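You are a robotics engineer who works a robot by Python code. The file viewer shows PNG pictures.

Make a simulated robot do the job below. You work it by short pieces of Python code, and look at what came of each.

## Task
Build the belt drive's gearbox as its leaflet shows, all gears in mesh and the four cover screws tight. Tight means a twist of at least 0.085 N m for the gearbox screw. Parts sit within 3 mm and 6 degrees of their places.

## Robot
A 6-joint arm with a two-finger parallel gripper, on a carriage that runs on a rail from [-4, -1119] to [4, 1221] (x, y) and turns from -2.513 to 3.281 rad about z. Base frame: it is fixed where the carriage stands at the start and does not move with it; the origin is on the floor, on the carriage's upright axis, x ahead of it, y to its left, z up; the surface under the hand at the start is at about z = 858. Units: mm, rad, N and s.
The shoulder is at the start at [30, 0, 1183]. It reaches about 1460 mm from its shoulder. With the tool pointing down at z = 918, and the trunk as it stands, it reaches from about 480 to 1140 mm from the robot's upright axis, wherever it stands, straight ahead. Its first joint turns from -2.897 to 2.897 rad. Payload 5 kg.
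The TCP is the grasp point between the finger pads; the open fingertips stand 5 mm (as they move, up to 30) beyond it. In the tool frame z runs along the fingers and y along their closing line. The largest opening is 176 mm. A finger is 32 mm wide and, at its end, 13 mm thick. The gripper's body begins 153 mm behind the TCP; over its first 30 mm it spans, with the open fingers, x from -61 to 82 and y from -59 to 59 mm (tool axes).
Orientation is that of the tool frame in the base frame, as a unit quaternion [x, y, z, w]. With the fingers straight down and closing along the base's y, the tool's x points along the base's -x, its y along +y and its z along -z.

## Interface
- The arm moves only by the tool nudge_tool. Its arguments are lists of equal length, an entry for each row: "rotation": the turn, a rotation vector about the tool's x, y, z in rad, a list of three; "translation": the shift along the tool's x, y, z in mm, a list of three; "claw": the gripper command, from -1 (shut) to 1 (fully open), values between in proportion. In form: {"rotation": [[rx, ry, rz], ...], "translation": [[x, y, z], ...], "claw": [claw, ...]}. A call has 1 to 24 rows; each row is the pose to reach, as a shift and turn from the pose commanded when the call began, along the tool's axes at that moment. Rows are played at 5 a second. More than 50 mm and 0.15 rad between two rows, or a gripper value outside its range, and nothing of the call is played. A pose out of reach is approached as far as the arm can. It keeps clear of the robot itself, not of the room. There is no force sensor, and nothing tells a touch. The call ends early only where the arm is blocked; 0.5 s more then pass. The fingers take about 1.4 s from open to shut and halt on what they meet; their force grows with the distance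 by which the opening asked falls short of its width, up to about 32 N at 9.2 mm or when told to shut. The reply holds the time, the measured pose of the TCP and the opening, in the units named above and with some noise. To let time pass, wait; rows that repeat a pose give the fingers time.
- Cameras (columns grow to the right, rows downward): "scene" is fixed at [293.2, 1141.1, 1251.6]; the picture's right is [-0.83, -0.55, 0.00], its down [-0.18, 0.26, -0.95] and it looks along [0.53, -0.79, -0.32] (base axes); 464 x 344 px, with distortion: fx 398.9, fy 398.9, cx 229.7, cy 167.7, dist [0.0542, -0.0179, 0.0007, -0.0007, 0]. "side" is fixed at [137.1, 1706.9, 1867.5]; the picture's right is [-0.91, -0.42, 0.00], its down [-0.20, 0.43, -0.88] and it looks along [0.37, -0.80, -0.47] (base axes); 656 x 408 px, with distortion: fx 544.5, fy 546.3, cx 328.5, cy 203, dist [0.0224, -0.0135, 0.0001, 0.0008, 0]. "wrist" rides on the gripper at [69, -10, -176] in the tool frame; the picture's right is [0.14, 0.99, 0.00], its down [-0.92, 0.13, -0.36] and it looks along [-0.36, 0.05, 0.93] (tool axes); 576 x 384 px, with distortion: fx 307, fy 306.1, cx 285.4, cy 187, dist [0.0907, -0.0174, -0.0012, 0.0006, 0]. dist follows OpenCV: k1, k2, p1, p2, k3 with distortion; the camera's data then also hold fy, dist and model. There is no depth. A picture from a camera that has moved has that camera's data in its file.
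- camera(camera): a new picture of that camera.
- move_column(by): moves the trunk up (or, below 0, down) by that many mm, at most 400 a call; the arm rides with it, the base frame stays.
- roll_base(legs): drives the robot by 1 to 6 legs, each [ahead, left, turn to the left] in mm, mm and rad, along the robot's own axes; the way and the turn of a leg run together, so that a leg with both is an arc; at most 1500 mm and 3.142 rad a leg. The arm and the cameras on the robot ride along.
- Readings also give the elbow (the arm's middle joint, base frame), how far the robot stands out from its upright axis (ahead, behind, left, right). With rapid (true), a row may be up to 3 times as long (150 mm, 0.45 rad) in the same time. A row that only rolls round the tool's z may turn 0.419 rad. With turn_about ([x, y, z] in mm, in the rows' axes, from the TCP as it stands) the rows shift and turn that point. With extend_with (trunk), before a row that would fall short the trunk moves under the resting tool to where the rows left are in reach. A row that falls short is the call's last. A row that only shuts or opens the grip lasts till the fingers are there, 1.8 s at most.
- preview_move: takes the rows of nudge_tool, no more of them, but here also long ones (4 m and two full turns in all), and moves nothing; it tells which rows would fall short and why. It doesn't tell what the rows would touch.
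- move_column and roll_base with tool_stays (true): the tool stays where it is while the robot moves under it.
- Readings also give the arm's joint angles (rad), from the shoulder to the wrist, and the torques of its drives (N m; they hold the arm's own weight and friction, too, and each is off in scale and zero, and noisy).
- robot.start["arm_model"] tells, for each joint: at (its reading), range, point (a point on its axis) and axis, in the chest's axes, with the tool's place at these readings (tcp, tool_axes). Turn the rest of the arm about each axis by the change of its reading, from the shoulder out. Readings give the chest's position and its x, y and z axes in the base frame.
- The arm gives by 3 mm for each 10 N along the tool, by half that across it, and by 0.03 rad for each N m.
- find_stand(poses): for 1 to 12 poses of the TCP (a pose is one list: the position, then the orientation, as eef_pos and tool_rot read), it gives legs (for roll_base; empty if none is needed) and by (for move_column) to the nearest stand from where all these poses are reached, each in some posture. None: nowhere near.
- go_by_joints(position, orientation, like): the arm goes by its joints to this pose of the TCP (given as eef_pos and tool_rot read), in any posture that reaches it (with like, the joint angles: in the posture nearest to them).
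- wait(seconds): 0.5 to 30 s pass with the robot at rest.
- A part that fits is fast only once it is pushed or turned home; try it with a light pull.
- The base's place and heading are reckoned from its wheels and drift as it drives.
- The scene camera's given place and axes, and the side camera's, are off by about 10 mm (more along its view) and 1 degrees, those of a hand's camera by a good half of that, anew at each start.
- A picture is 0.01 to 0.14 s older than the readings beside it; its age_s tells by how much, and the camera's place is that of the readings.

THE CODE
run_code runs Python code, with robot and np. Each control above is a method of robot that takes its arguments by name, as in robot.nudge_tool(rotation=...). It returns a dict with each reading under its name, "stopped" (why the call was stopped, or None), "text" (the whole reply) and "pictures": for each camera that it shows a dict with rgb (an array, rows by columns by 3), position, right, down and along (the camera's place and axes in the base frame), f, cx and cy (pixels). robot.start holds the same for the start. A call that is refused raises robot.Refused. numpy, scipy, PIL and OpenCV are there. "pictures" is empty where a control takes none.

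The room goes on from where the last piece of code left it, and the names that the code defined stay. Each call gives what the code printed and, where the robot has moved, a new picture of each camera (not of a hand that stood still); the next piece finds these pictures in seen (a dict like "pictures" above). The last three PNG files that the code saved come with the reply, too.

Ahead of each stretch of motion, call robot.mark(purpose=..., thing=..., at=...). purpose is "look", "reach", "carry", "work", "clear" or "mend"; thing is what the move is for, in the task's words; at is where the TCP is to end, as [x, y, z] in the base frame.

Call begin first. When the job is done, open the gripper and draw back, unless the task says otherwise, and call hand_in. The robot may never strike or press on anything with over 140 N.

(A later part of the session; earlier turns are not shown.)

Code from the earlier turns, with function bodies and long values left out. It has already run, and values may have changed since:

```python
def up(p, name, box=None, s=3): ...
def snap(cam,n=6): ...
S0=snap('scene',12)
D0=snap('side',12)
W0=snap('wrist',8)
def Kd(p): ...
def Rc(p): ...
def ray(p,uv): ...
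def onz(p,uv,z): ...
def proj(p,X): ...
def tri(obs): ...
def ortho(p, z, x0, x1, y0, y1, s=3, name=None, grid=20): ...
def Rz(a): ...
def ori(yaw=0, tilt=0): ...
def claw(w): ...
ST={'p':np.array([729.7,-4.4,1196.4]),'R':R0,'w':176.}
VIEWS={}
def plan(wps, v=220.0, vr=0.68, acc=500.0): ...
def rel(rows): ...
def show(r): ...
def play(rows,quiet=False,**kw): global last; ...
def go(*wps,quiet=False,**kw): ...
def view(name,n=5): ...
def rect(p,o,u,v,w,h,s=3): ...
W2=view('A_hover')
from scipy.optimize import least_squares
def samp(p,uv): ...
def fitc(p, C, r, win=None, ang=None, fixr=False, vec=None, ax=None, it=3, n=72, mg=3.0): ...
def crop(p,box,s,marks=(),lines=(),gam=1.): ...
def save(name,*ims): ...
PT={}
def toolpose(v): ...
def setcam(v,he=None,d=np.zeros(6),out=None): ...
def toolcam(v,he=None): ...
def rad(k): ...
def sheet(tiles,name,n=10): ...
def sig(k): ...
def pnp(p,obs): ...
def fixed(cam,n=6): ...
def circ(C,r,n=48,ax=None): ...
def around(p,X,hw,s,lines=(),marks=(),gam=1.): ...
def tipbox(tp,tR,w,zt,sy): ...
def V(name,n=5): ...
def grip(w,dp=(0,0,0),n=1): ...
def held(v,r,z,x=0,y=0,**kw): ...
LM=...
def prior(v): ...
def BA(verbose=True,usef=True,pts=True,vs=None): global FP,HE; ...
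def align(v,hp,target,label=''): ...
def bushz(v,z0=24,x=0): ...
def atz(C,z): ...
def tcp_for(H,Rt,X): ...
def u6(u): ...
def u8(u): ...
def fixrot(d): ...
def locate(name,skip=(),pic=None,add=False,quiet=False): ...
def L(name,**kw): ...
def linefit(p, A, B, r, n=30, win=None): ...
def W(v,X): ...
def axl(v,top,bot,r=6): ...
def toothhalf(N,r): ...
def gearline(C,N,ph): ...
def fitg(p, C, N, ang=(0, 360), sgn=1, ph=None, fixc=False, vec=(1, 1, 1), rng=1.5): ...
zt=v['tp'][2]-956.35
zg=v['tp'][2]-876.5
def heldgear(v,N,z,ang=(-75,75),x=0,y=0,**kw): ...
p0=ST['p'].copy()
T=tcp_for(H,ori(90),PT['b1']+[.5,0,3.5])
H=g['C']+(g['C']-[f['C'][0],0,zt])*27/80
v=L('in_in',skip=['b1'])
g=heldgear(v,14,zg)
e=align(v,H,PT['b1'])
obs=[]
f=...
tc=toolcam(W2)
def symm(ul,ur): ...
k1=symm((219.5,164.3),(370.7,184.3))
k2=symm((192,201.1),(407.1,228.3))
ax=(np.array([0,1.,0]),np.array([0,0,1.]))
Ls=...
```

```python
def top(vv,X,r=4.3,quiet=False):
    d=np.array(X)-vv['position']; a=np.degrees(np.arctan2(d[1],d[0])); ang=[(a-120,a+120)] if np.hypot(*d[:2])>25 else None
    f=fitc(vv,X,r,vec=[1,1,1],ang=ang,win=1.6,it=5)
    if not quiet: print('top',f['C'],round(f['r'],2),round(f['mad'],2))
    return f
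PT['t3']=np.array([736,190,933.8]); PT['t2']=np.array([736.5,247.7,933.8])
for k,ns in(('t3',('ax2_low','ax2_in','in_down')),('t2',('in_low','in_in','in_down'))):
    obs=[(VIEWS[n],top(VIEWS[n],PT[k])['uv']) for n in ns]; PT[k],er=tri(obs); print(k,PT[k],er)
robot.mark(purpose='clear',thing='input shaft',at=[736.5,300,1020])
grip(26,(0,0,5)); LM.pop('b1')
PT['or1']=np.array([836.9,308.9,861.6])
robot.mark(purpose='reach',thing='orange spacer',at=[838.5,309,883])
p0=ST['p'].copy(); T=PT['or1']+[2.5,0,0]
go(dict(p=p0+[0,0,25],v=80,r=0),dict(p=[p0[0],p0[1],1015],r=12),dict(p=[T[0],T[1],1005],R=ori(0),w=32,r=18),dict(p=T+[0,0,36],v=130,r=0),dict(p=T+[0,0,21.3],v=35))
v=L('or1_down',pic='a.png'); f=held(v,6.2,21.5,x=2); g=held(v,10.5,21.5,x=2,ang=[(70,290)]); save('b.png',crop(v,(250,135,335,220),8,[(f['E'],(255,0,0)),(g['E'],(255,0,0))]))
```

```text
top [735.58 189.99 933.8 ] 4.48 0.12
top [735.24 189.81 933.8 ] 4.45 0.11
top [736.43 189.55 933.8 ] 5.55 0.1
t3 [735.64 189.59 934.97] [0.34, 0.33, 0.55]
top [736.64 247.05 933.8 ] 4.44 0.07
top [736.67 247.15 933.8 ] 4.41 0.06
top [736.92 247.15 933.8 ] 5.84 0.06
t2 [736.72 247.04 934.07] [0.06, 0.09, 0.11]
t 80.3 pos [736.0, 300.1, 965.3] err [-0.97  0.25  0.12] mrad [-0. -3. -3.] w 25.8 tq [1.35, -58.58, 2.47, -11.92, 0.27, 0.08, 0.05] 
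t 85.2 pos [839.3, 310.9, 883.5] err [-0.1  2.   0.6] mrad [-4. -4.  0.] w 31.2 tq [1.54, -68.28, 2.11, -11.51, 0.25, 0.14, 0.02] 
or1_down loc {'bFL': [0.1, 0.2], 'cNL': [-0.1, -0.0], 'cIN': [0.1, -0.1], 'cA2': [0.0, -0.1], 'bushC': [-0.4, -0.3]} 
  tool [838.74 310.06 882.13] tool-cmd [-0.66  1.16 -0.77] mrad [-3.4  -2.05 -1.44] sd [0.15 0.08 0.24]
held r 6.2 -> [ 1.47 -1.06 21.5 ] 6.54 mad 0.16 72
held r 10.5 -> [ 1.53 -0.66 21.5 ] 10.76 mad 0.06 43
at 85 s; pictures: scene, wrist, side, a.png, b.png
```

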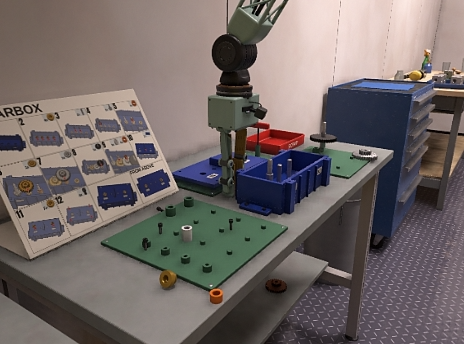

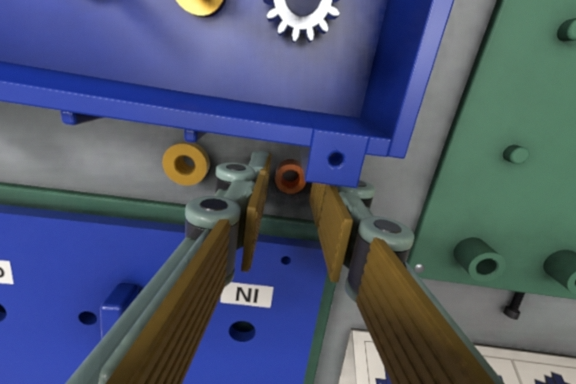

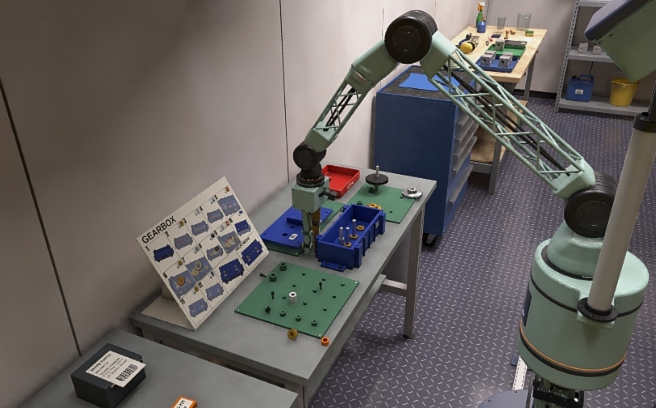

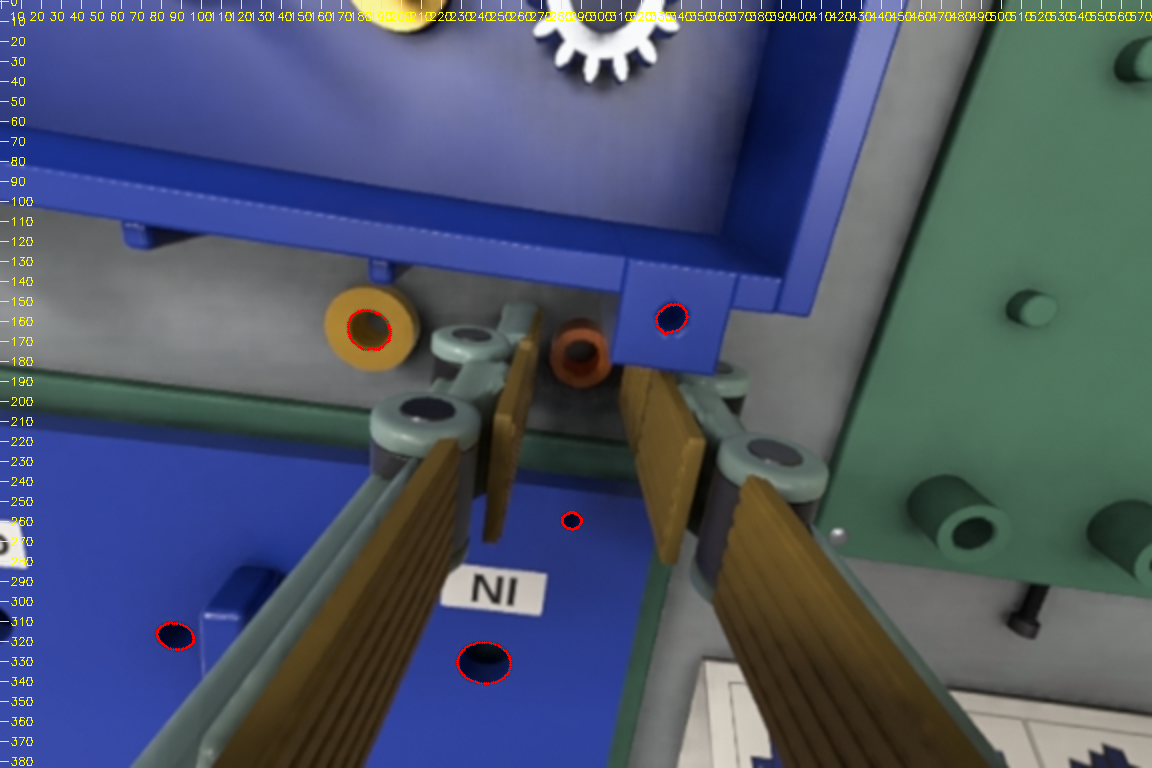

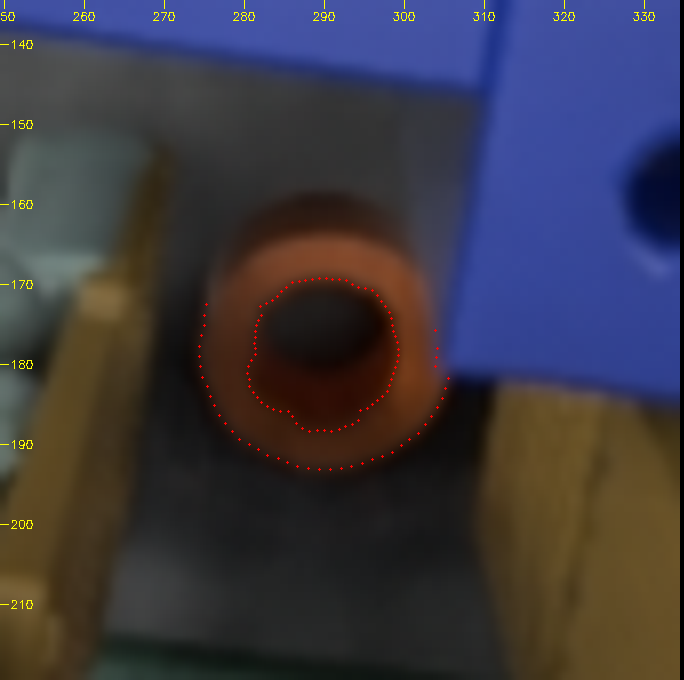

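```python
play([(ST['p']+[0,-.6,.5],ST['R'],8),(ST['p']+[0,-.6,.5],ST['R'],8)])
v=L('or1_held'); zt=v['tp'][2]-861.6; f=held(v,6.4,zt,x=2); g=held(v,10.5,zt,x=2,ang=[(-50,50),(130,230)])
H=np.array([g['C'][0],0,zt+12.4]); PT['t3']=np.array([735.5,189.8,933.9]); PT['t2']=np.array([736.7,247.1,933.9])
robot.mark(purpose='carry',thing='orange spacer onto the second axle',at=[737.5,190,904])
p0=ST['p'].copy(); T=tcp_for(H,ori(0),PT['t3']+[0,0,4])
go(dict(p=[p0[0],p0[1],1000],r=28,v=170),dict(p=[T[0],T[1],998],r=14),dict(p=T+[0,0,10],v=80,r=0),dict(p=T,v=30))
v=L('or1_low',pic='a.png'); f=held(v,6.4,zt,x=2); g=held(v,10.5,zt,x=2,ang=[(-50,50),(130,230)]); H=np.array([*((f['C']+g['C'])/2)[:2],zt+12.4]); e=align(v,H,PT['t3'])
save('b.png',crop(v,(255,135,330,210),10,[(f['E'],(255,0,0)),(g['E'],(255,0,0))],[(proj(v,circ(PT['t3'],4.4)),(0,255,0))]))
```

```text
t 85.9 pos [837.5, 309.6, 882.4] err [-1.9  1.3 -1. ] mrad [-4. -4.  0.] w 20.2 tq [2.34, -69.43, 2.6, -11.72, 0.25, 0.11, -0.02] 
or1_held loc {'bFL': [0.2, 0.0], 'cNL': [-0.2, -0.0], 'cIN': [0.1, 0.0], 'cA2': [0.0, -0.0], 'bushC': [-0.3, -0.2]} 
  tool [838.01 309.36 883.21] tool-cmd [-1.39  1.06 -0.19] mrad [-3.46 -2.78 -1.37] sd [0.14 0.08 0.24]
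held r 6.4 -> [ 0.94  0.02 21.61] 6.89 mad 0.1 72
held r 10.5 -> [ 1.19  0.02 21.61] 10.59 mad 0.08 40
t 88.6 pos [734.8, 190.2, 973.4] err [-1.89  0.4   1.49] mrad [-2. -2.  0.] w 20.2 tq [1.99, -58.36, 2.69, -12.46, 0.21, 0.34, 0.01] 
or1_low loc {'bNR': [-0.1, 0.1], 'bNL': [0.0, 0.2], 'bFR': [-0.2, -0.1], 'bFL': [0.0, 0.4], 'cIN': [0.0, -0.0], 'cA1': [0.0, -0.1], 'cA2': [0.0, -0.1], 'b4': [0.3, -0.2]} 
  tool [735.51 190.39 973.44] tool-cmd [-1.18  0.59  1.53] mrad [-0.71 -0.38 -0.81] sd [0.12 0.14 0.17]
held r 6.4 -> [ 1.63 -0.03 21.61] 6.4 mad 0.13 67
held r 10.5 -> [ 1.52  0.01 21.61] 10.44 mad 0.06 40
 part at [733.95 190.36 939.42] to go [ 1.55 -0.56 -5.52]
at 89 s; pictures: scene, wrist, side, a.png, b.png
```

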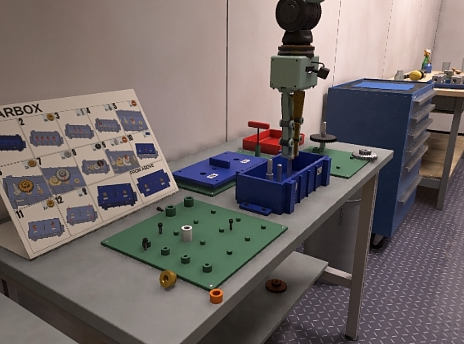

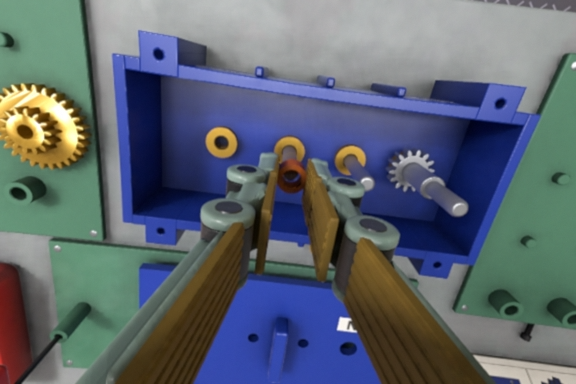

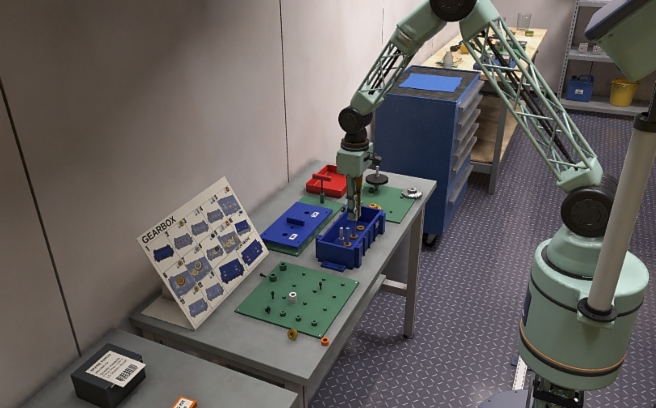

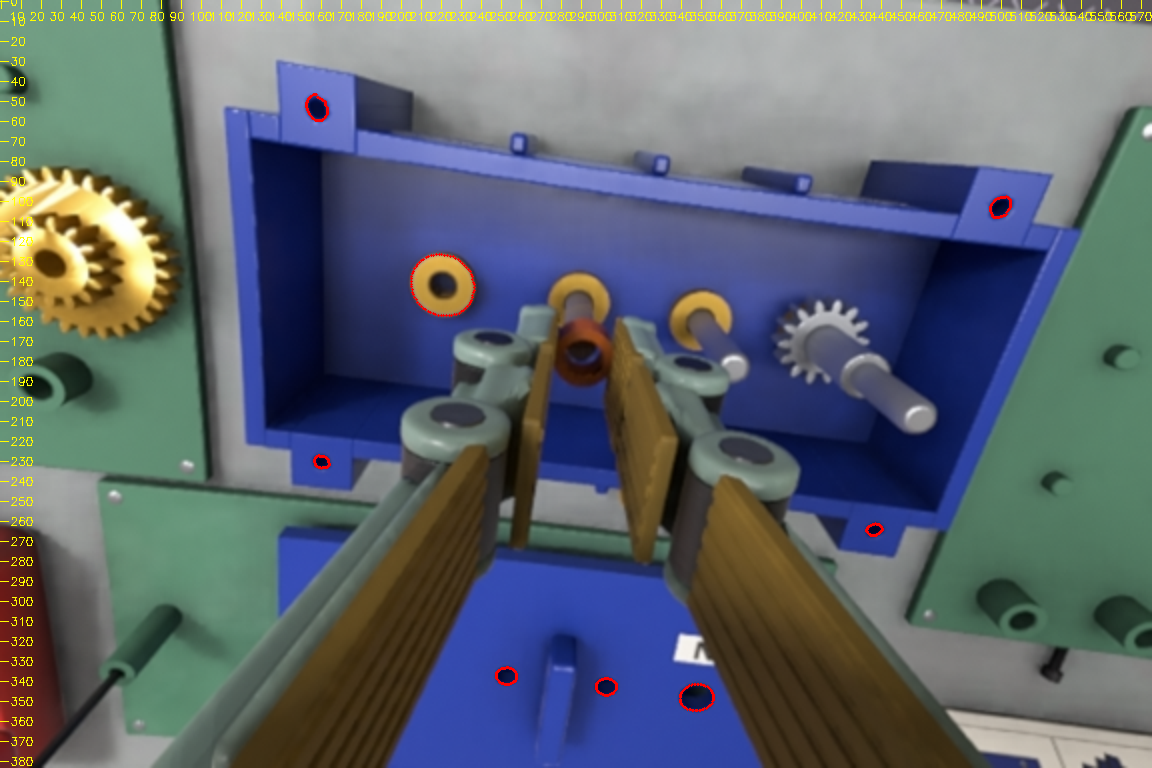

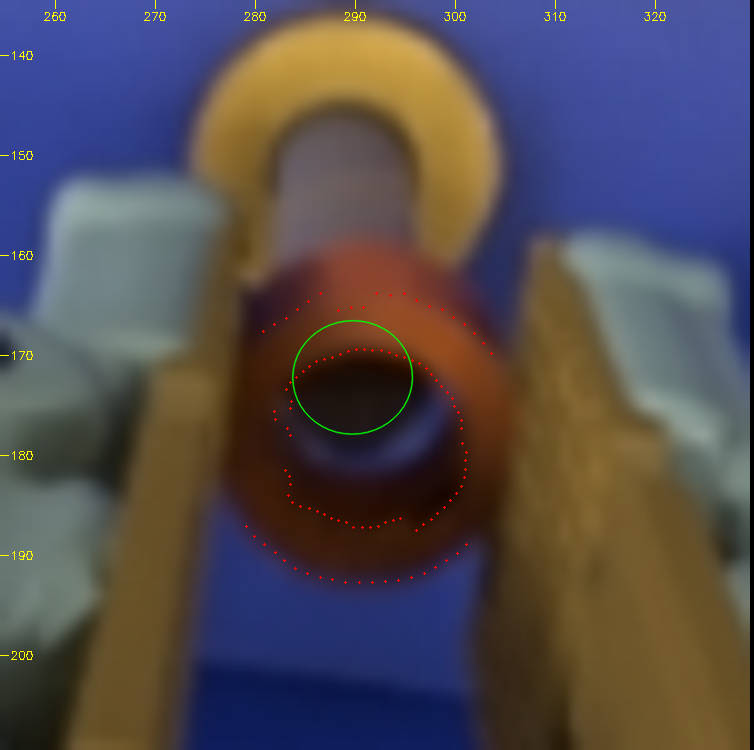

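```python
go(dict(p=ST['p']+[.85*e[0],.85*e[1],-2],v=10,r=0),dict(p=ST['p']+[.85*e[0],.85*e[1],e[2]-7],v=20))
v=L('or1_on'); f=held(v,10.5,zt,x=2,ang=[(-50,50),(130,230)]); e=align(v,H,PT['b3'])
if v['tp'][2]-ST['p'][2]<3 and abs(f['C'][0]-H[0])<.6:
    go(dict(p=ST['p']+[.7*e[0],.7*e[1],e[2]+10],v=70,r=0),dict(p=ST['p']+[.7*e[0],.7*e[1],e[2]-1.5],v=25))
    v=L('or1_in'); f=held(v,10.5,zt,x=2,ang=[(-50,50),(130,230)]); e=align(v,H,PT['b3'])
```

```text
t 89.7 pos [736.2, 191.3, 959.9] err [-1.81  1.97  0.51] mrad [ 0.  0. -2.] w 20.2 tq [1.9, -60.6, 2.86, -11.38, 0.35, 0.1, 0.0] 
or1_on loc {'bNR': [-0.1, 0.1], 'bNL': [-0.1, -0.0], 'bFR': [-0.5, -0.1], 'bFL': [0.0, 0.2], 'cIN': [0.0, -0.0], 'cA1': [-0.0, 0.0], 'cA2': [0.0, -0.0], 'b4': [0.2, -0.2]} 
  tool [736.88 189.51 959.71] tool-cmd [-1.13  0.18  0.32] mrad [-0.13  0.22 -1.02] sd [0.11 0.13 0.15]
held r 10.5 -> [ 1.49  0.04 21.61] 10.41 mad 0.06 40
 part at [735.29 189.5  925.7 ] to go [  0.56   0.4  -54.51]
t 91.4 pos [738.5, 189.9, 905.1] err [0.1  0.29 1.73] mrad [-2. -2. -2.] w 20.2 tq [2.11, -58.86, 2.01, -9.65, 0.38, 0.39, -0.02] 
or1_in loc {'bNR': [-0.2, 0.2], 'bFR': [-0.1, -0.2], 'bFL': [0.1, 0.1], 'b4': [0.6, -0.1]} 
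  tool [737.79 189.64 905.97] tool-cmd [-0.61  0.03  2.59] mrad [-1.52 -1.44 -2.09] sd [0.1  0.11 0.14]
held r 10.5 -> [ 1.25  0.05 21.61] 10.61 mad 0.05 27
 part at [736.26 189.58 871.95] to go [-0.41  0.32 -0.77]
at 91 s; pictures: scene, wrist, side
```

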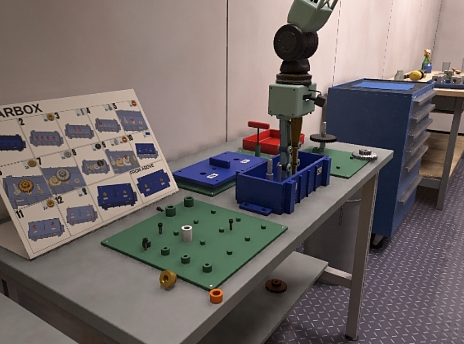

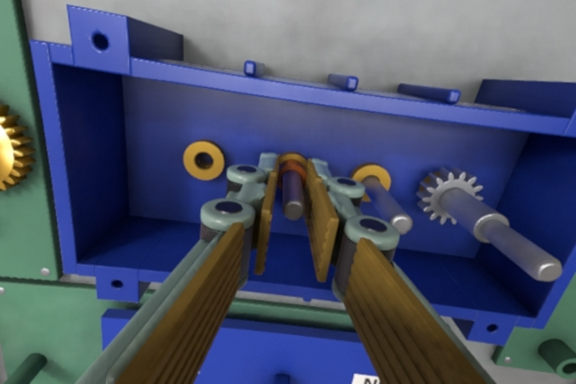

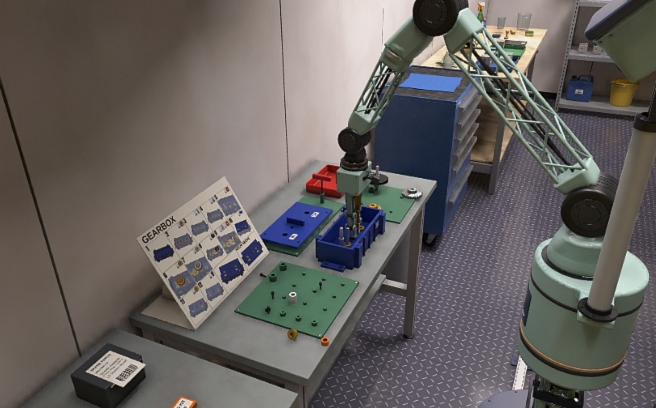

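```python
ol=VIEWS['or1_low']
obs=[]
for n,u in(('start',(675,317)),('over',(245,246)),('or1_low',(51*1.25,263*1.25))):
    vv=VIEWS[n]; C=onz(vv,np.array(u)/2.5-.5,882); f=fitc(vv,C,6.3,it=5); print(n,f['C'],f['r'],f['mad']); obs.append((vv,f['uv']))
PT['brass'],er=tri(obs); print(PT['brass'],er)
B=PT['brass']
for N,z in((28,B[2]-13),(14,B[2])):
  obs=[]
  for n in('start','over','or1_low'):
    vv=VIEWS[n]; g=fitg(vv,[B[0],B[1],z],N,(0,360) if n!='or1_low' else (10,170),vec=(1,.6,-.8) if N==28 else (1,1,1)); print(N,n,g); obs.append((vv,proj(vv,g['C'])[0]))
  print(tri(obs))
  if N==28: g28=g
save('a.png',crop(ol,(0,75,100,180),8,lines=[(proj(ol,gearline(x['C'],x['N'],x['ph'])),(255,0,0)) for x in(g,g28)]),crop(ol,(0,75,80,180),8))
for n in('or1_in','or1_on','or1_low'): print(fitg(VIEWS[n],[736.4,300.3,883.3],14,(130,330)))
```

```text
start [747.98 -29.99 882.  ] 5.635464728691271 0.08029912340308343
over [747.89 -29.78 882.  ] 5.8356242394602456 0.09503952874233512
or1_low [748.   -30.02 882.  ] 5.910894252713273 0.03105614170793647
[747.97 -29.95 881.94] [0.04, 0.14, 0.1]
28 start {'C': array([747.64, -30.14, 868.94]), 'ph': np.float64(9.36803933904855), 'score': np.float64(0.5344797757982154), 'N': 28}
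28 over {'C': array([747.59, -29.37, 868.94]), 'ph': np.float64(9.496527509955076), 'score': np.float64(0.5836248641698306), 'N': 28}
28 or1_low {'C': array([747.46, -29.4 , 868.94]), 'ph': np.float64(9.299131503954975), 'score': np.float64(0.9108527652285072), 'N': 28}
(array([747.81, -30.14, 867.77]), [0.04, 0.12, 0.1])
14 start {'C': array([748.37, -30.85, 881.94]), 'ph': np.float64(15.915731663728186), 'score': np.float64(0.5823877262746247), 'N': 14}
14 over {'C': array([747.6 , -29.91, 881.94]), 'ph': np.float64(15.626427311438368), 'score': np.float64(0.7817974077796938), 'N': 14}
14 or1_low {'C': array([747.64, -30.12, 881.94]), 'ph': np.float64(15.579348951427807), 'score': np.float64(1.4861437265242403), 'N': 14}
(array([748.14, -30.85, 880.72]), [0.45, 0.38, 0.23])
{'C': array([736.47, 300.32, 883.3 ]), 'ph': np.float64(21.8075225379864), 'score': np.float64(1.4019419259800832), 'N': 14}
{'C': array([736.4 , 300.25, 883.3 ]), 'ph': np.float64(21.78161999607358), 'score': np.float64(1.4226986110749478), 'N': 14}
{'C': array([736.36, 300.2 , 883.3 ]), 'ph': np.float64(22.05238778069858), 'score': np.float64(1.4102806263042462), 'N': 14}
at 91 s; pictures: a.png
```

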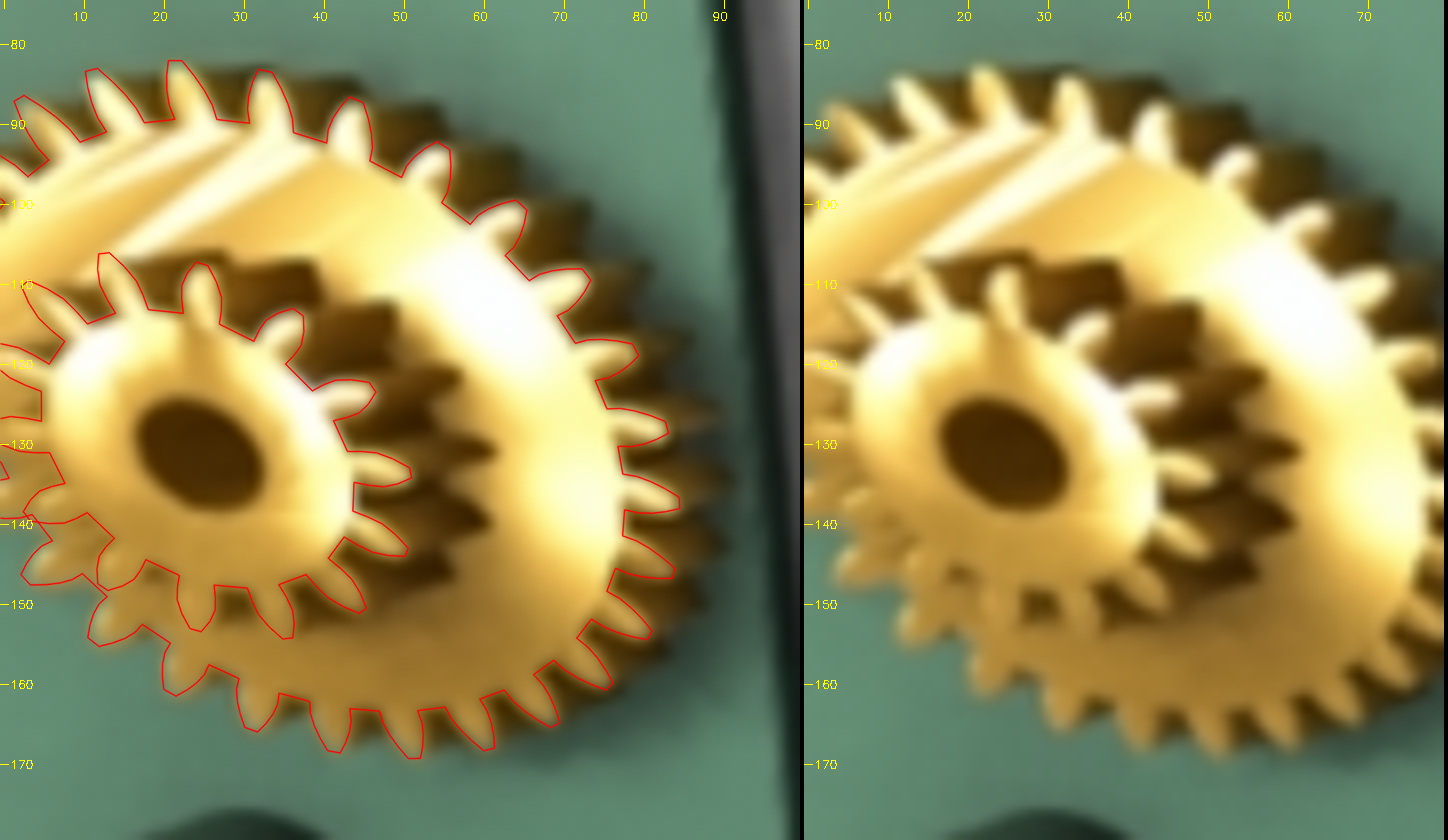

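```python
robot.mark(purpose='clear',thing='orange spacer',at=[737.8,189.6,985])
grip(30,(0,0,1.5))
robot.mark(purpose='reach',thing='brass gear',at=[747.9,-30,900.5])
p0=ST['p'].copy(); T=np.array([747.9,-30,881.9])+[.7,-.3,0]
go(dict(p=[p0[0],p0[1],962],v=110,r=0),dict(p=[p0[0],p0[1],990],r=18),dict(p=[T[0],T[1],980],R=ori(-35.7),w=52,r=30),dict(p=T+[0,0,33],v=130,r=0),dict(p=T+[0,0,18.3],v=35))
v=L('brass_down',pic='a.png'); f=held(v,6,18.5); g=heldgear(v,14,18.5,(-70,70)); G=heldgear(v,28,32.6,(-60,60),vec=(1,.6,-.8))
tc=toolcam(v); save('b.png',crop(v,(220,105,370,250),6,[(f['E'],(255,0,0))],[(proj(tc,gearline(x['C'],x['N'],x['ph'])),(255,0,0)) for x in(g,G)]))
```

```text
t 92.2 pos [737.8, 188.8, 905.4] err [-0.6  -0.81  0.53] mrad [0. 2. 0.] w 30.0 tq [1.53, -61.73, 2.5, -9.6, 0.34, 0.17, -0.05] 
t 95.8 pos [746.7, -30.1, 901.9] err [-1.9  0.2  1.7] mrad [-6.  2. -5.] w 51.4 tq [1.91, -66.93, 2.03, -12.01, 0.35, 0.21, 0.06] 
brass_down loc {'bFR': [-0.1, 0.0], 'cNR': [0.3, -0.0], 'b4': [-0.3, -0.0]} 
  tool [747.13 -29.7  902.21] tool-cmd [-1.47  0.6   2.01] mrad [-4.28  1.28 -4.01] sd [0.22 0.18 0.28]
held r 6 -> [-0.32 -0.03 18.5 ] 5.96 mad 0.05 72
gear in hand {'C': array([-0.89, -0.56, 18.5 ]), 'ph': np.float64(0.4752944840015816), 'score': np.float64(1.338583459187311), 'N': 14}
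gear in hand {'C': array([-0.62, -0.09, 32.6 ]), 'ph': np.float64(5.965627076586442), 'score': np.float64(1.094270488059508), 'N': 28}
at 96 s; pictures: scene, wrist, side, a.png, b.png
```

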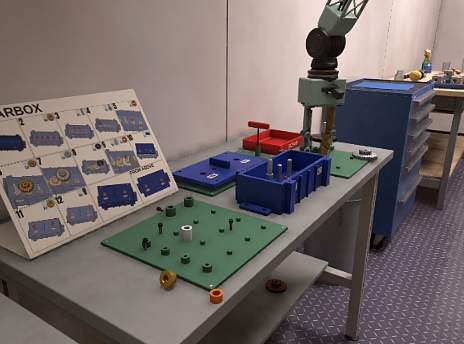

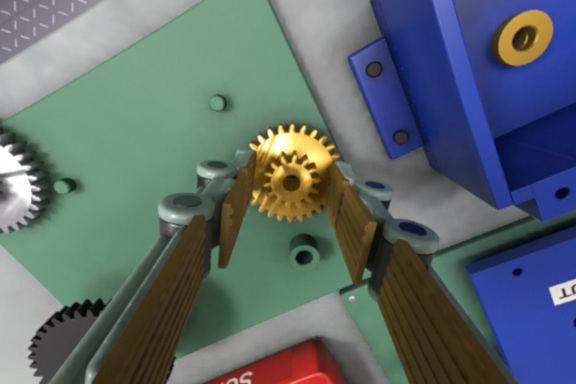

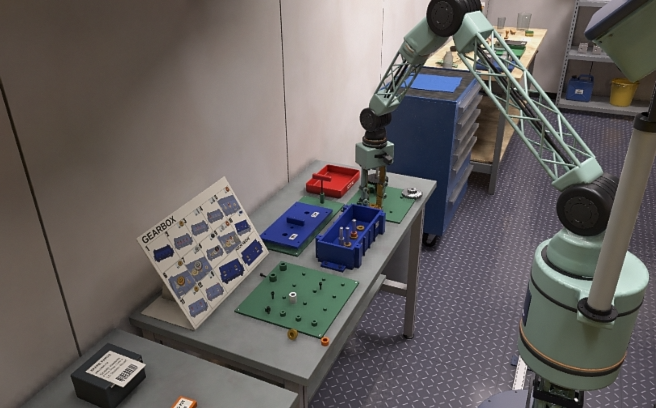

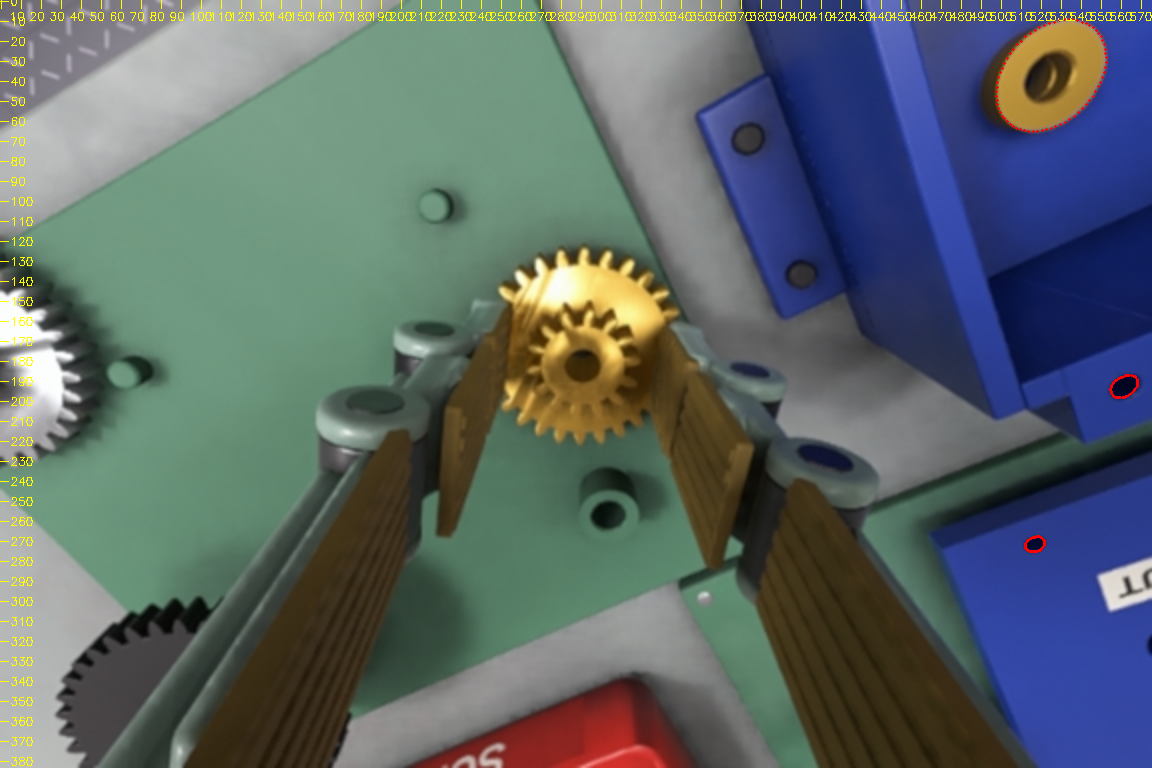

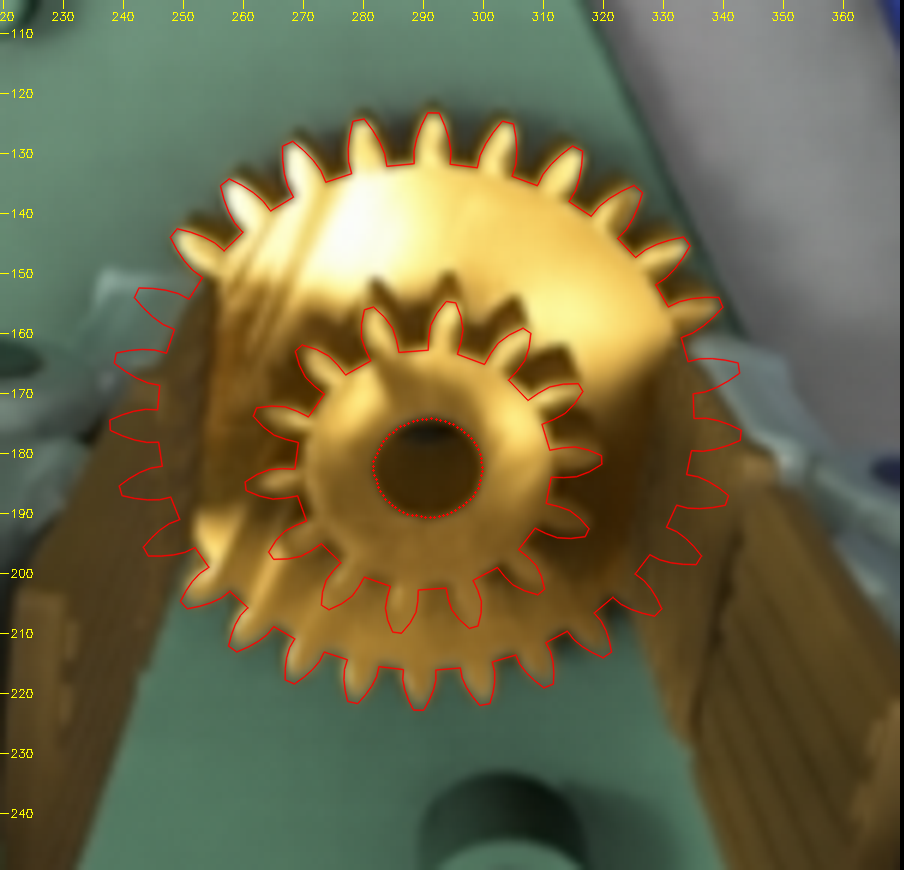

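```python
play([(ST['p']+[0,0,-1.5],ST['R'],26),(ST['p']+[0,0,-1.5],ST['R'],26)])
v=L('brass_held'); zt=v['tp'][2]-881.9; f=held(v,6,zt); G=heldgear(v,28,zt+14.1,(-55,55),vec=(1,.6,-.8)); G2=heldgear(v,28,zt+14.1,(140,220),vec=(1,.6,-.8))
def meshphase(Cp,Np,php,Cg,Ng):
    a=np.degrees(np.arctan2(Cg[1]-Cp[1],Cg[0]-Cp[0])); P=360/Np; off=(php+P/2-a+P/2)%P-P/2
    return (a+180-off*Np/Ng)%(360/Ng)
def worldphase(Rt,ph,N):
    d=Rt@np.array([np.cos(np.radians(ph)),np.sin(np.radians(ph)),0]); return np.degrees(np.arctan2(d[1],d[0]))%(360/N)
def wrap(a,N): P=360/N; return (a+P/2)%P-P/2
want=meshphase([736.4,300.3],14,21.8,[736.7,247.6],28); ph=(G['ph']+G2['ph'])/2
yaw=-45+wrap(want-worldphase(ori(-45).as_matrix(),ph,28),28); print('want',want,'yaw',yaw)
H=np.array([f['C'][0],f['C'][1],zt+24.6])
robot.mark(purpose='carry',thing='brass gear onto the first axle',at=[736.7,247.6,914])
p0=ST['p'].copy(); T=tcp_for(H,ori(yaw),PT['t2']+[1,0,3.5])
go(dict(p=[p0[0],p0[1],1003],r=30,v=170),dict(p=[T[0],T[1],1003],R=ori(yaw),r=12),dict(p=T+[0,0,9],v=70,r=0),dict(p=T,v=30))
v=L('brass_low',pic='a.png'); f=held(v,6,zt); G=heldgear(v,28,zt+14.1,(-55,55),vec=(1,.6,-.8)); H=np.array([f['C'][0],f['C'][1],zt+24.6]); e=align(v,H,PT['t2'])
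print('phase',worldphase(v['tR'],G['ph'],28),want)
```

```text
t 96.3 pos [746.5, -30.0, 901.4] err [-2.1  0.3  2.7] mrad [-2.  1.  6.] w 38.9 tq [1.68, -64.44, 2.02, -11.27, 0.27, 0.25, 0.15] 
brass_held loc {'bFR': [0.0, 0.0], 'cNR': [0.1, -0.1], 'b4': [-0.2, 0.1]} 
  tool [747.03 -29.81 901.45] tool-cmd [-1.57  0.49  2.75] mrad [-1.96  1.33  6.41] sd [0.21 0.18 0.28]
held r 6 -> [-1.11 -0.04 19.55] 6.03 mad 0.05 72
gear in hand {'C': array([-1.29, -0.23, 33.65]), 'ph': np.float64(6.585641602358843), 'score': np.float64(1.1748920134270426), 'N': 28}
gear in hand {'C': array([-0.6 , -0.06, 33.65]), 'ph': np.float64(6.846691587111966), 'score': np.float64(0.8647486742488422), 'N': 28}
want 2.446380471562474 yaw -42.266024362273555
t 99.5 pos [736.5, 247.6, 983.5] err [-0.4  -0.28  1.95] mrad [-6. -4.  3.] w 38.9 tq [1.22, -60.21, 2.33, -13.32, 0.32, 0.09, -0.1] 
brass_low loc {'bNR': [-0.2, -0.0], 'bNL': [-0.0, 0.2], 'bFL': [0.1, 0.1], 'cNR': [0.0, -0.1], 'cNL': [-0.0, 0.1], 'cFL': [0.0, 0.0], 'cOUT': [-0.0, -0.1], 'cA2': [0.0, -0.0]} 
  tool [737.4  248.12 983.56] tool-cmd [0.5  0.24 2.02] mrad [-3.39 -3.29  3.47] sd [0.13 0.14 0.2 ]
held r 6 -> [-1.1  -0.03 19.55] 6.01 mad 0.04 72
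gear in hand {'C': array([-1.28, -0.06, 33.65]), 'ph': np.float64(6.385616735922705), 'score': np.float64(1.2632548024164467), 'N': 28}
 part at [738.34 247.22 939.42] to go [-1.64 -0.12 -5.52]
phase 2.9758604667161492 2.446380471562474
at 100 s; pictures: scene, wrist, side, a.png
```

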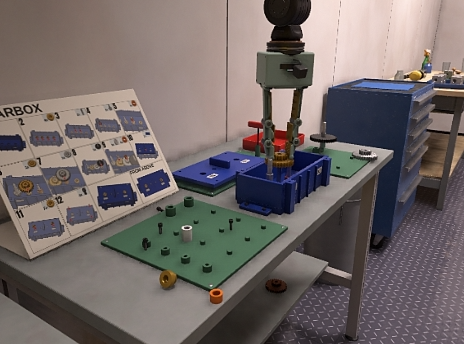

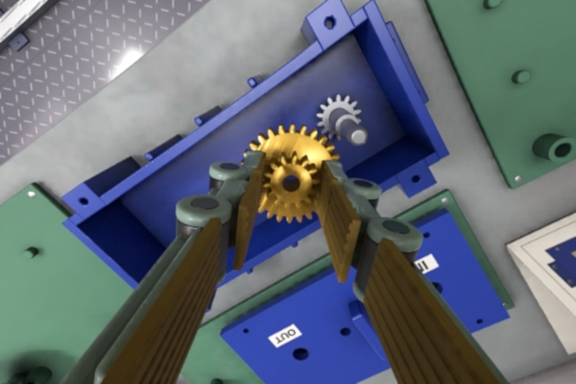

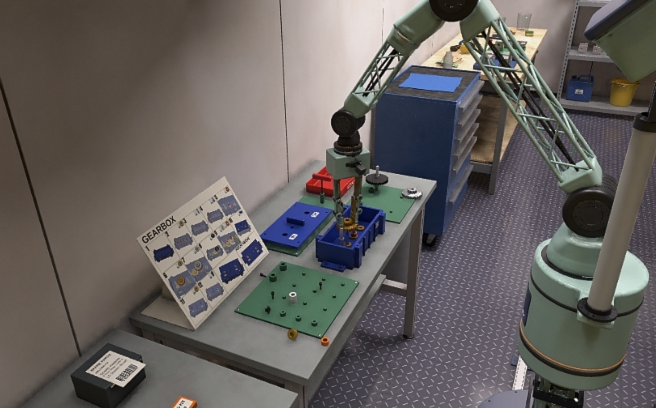

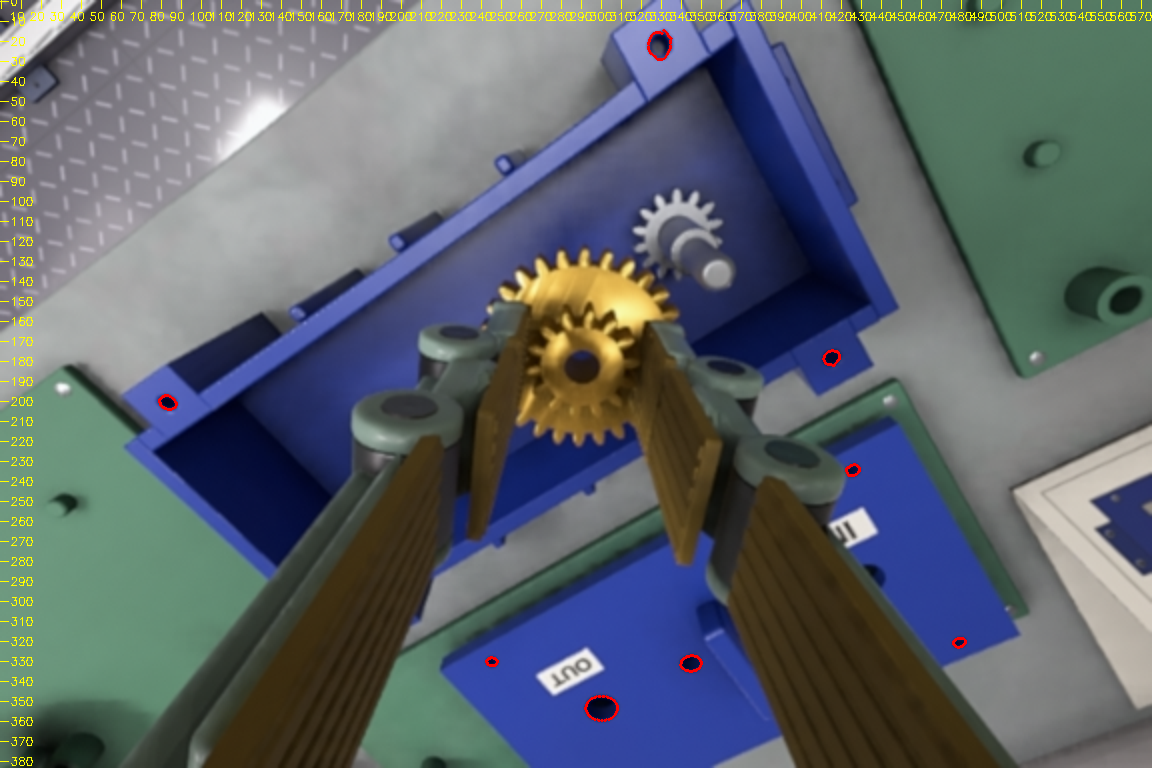

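```python
def thread(e,k=.85,deep=7):
    go(dict(p=ST['p']+[k*e[0],k*e[1],min(-.5,e[2]+3)],v=10,r=0),dict(p=ST['p']+[k*e[0],k*e[1],e[2]-deep],v=20))
thread(e)
v=L('brass_on'); f=held(v,6,zt); e=align(v,H,[736.7,247.7,886])
if v['tp'][2]-ST['p'][2]<4 and abs(f['C'][0]-H[0])<.6:
    go(dict(p=ST['p']+[.7*e[0],.7*e[1],e[2]+8],v=60,r=0),dict(p=ST['p']+[.7*e[0],.7*e[1],e[2]],v=25))
    v=L('brass_mesh'); G=heldgear(v,28,zt+14.1,(-55,55),vec=(1,.6,-.8)); e=align(v,H,[736.7,247.7,871])
    g=fitg(v,[736.4,300.3,883.3],14,(100,260)); print(g); print('phase',worldphase(v['tR'],G['ph'],28),'want',meshphase(g['C'],14,g['ph'],W(v,G['C']),28))
    save('a.png',crop(v,(230,80,410,230),6))
```

```text
t 100.6 pos [734.9, 247.0, 972.0] err [-0.61 -0.78  2.98] mrad [-7. -2.  6.] w 38.9 tq [0.85, -62.57, 2.67, -13.13, 0.35, 0.32, 0.0] 
brass_on loc {'bNR': [-0.3, -0.0], 'bNL': [0.1, 0.1], 'bFL': [-0.2, -0.0], 'cNR': [0.1, -0.1], 'cNL': [0.1, 0.1], 'cFL': [0.0, 0.1], 'cOUT': [-0.0, -0.2], 'cA2': [-0.0, -0.0]} 
  tool [734.4  248.47 971.52] tool-cmd [-1.11  0.69  2.49] mrad [-3.82 -1.75  3.95] sd [0.12 0.13 0.19]
held r 6 -> [-1.1  -0.04 19.55] 6.03 mad 0.05 72
 part at [735.27 247.54 927.38] to go [  1.43   0.16 -41.38]
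t 101.9 pos [736.2, 247.9, 929.0] err [-0.3   0.01  1.35] mrad [-7. -2.  6.] w 38.9 tq [2.06, -66.02, 2.3, -10.91, 0.4, 0.32, -0.05] 
brass_mesh loc {'bNR': [-0.5, -0.0], 'bFL': [-0.0, 0.1], 'cNR': [0.1, -0.1], 'cNL': [0.0, 0.2], 'cFL': [-0.0, 0.1], 'cA2': [-0.0, -0.0], 'b4': [0.4, -0.7]} 
  tool [736.41 248.4  929.47] tool-cmd [-0.09  0.51  1.82] mrad [-4.11 -2.38  3.73] sd [0.14 0.14 0.16]
gear in hand {'C': array([-1.36, -0.2 , 33.65]), 'ph': np.float64(6.608441012883559), 'score': np.float64(1.2647078973987056), 'N': 28}
 part at [737.32 247.46 885.33] to go [ -0.62   0.24 -14.33]
{'C': array([736.47, 300.3 , 883.3 ]), 'ph': np.float64(22.234744295844376), 'score': np.float64(1.6315522074726292), 'N': 14}
phase 2.76778588799079 want 3.1922485464311414
at 102 s; pictures: scene, wrist, side, a.png
```

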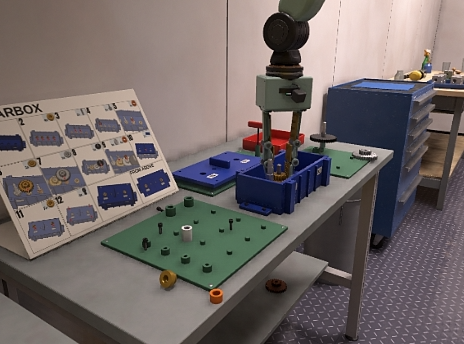

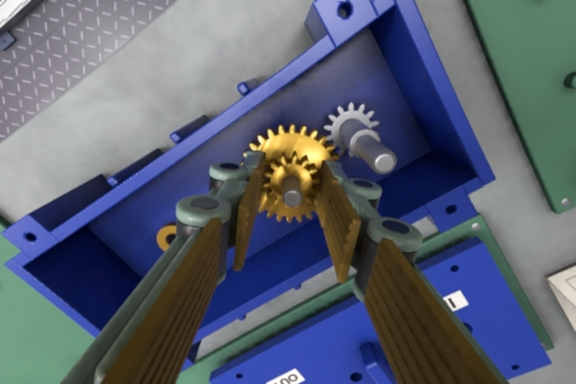

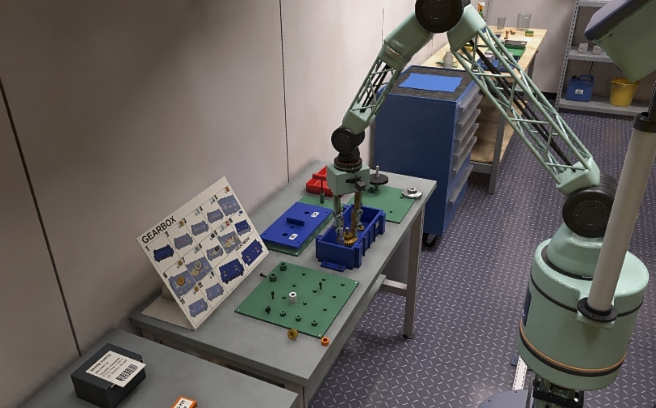

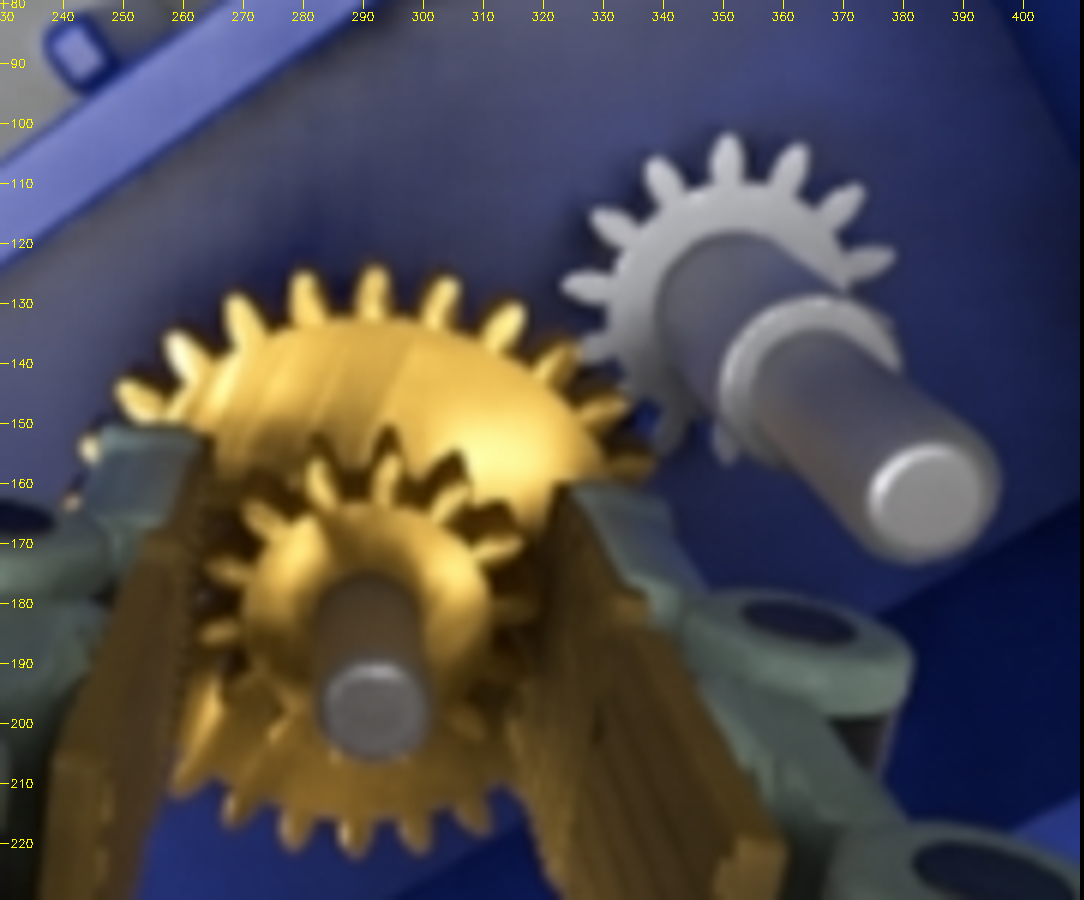

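```python
go(dict(p=ST['p']+[-.3,0,e[2]-1.5],v=18))
v=L('brass_in'); f=held(v,6,zt,ang=[(90,270)]); G=heldgear(v,28,zt+14.1,(-55,55),vec=(1,.6,-.8)); e=align(v,H,[736.7,247.7,871])
g=fitg(v,[736.4,300.3,883.3],14,(100,230)); print(g)
save('a.png',crop(v,(230,80,410,230),6))
# steel gear
bd=VIEWS['brass_down']
f=fitc(W0,onz(W0,np.array([348,89])/2.5-.5,882),6,it=5); print('steel',f['C'],f['r'])
print(tri([(W0,f['uv']),(D0,np.array([120+1169/4-.5,150+158/4-.5]))]))
for N,z in((32,867.8),(14,881.9)): print(fitg(W0,[f['C'][0],f['C'][1],z],N,(0,360)))
print(fitg(bd,[f['C'][0],f['C'][1],867.8],32,(10,130)))
```

```text
t 103.1 pos [735.3, 248.2, 916.7] err [-0.9   0.31  4.88] mrad [-4. -0.  6.] w 38.9 tq [1.84, -54.8, 2.41, -8.91, 0.34, -0.37, 0.07] 
brass_in loc {'bNR': [-0.2, -0.0], 'bFL': [-0.0, 0.2], 'cNL': [-0.1, 0.4], 'cIN': [0.3, -0.2], 'b4': [0.5, -0.8]} 
  tool [735.41 248.1  917.27] tool-cmd [-0.79  0.21  5.45] mrad [-3.48 -1.21  4.33] sd [0.14 0.14 0.14]
held r 6 -> [-3.87  0.67 19.55] 6.43 mad 0.18 22
gear in hand {'C': array([-1.41, -0.25, 33.65]), 'ph': np.float64(6.637203392189955), 'score': np.float64(1.2603821178590613), 'N': 28}
 part at [736.27 247.19 873.13] to go [ 0.43  0.51 -2.13]
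{'C': array([736.42, 300.16, 883.3 ]), 'ph': np.float64(21.582567979383995), 'score': np.float64(1.7507361434754685), 'N': 14}
steel [ 649.82 -224.08  882.  ] 5.706179822218216
(array([ 650.11, -225.17,  879.05]), [0.37, 0.37])
{'C': array([ 649.62, -224.37,  867.8 ]), 'ph': np.float64(9.258584124312414), 'score': np.float64(1.0529684478759878), 'N': 32}
{'C': array([ 649.04, -224.56,  881.9 ]), 'ph': np.float64(8.433298567096426), 'score': np.float64(0.7862469401097377), 'N': 14}
{'C': array([ 649.13, -225.59,  867.8 ]), 'ph': np.float64(9.325634557668643), 'score': np.float64(1.458268140091548), 'N': 32}
at 103 s; pictures: scene, wrist, side, a.png
```

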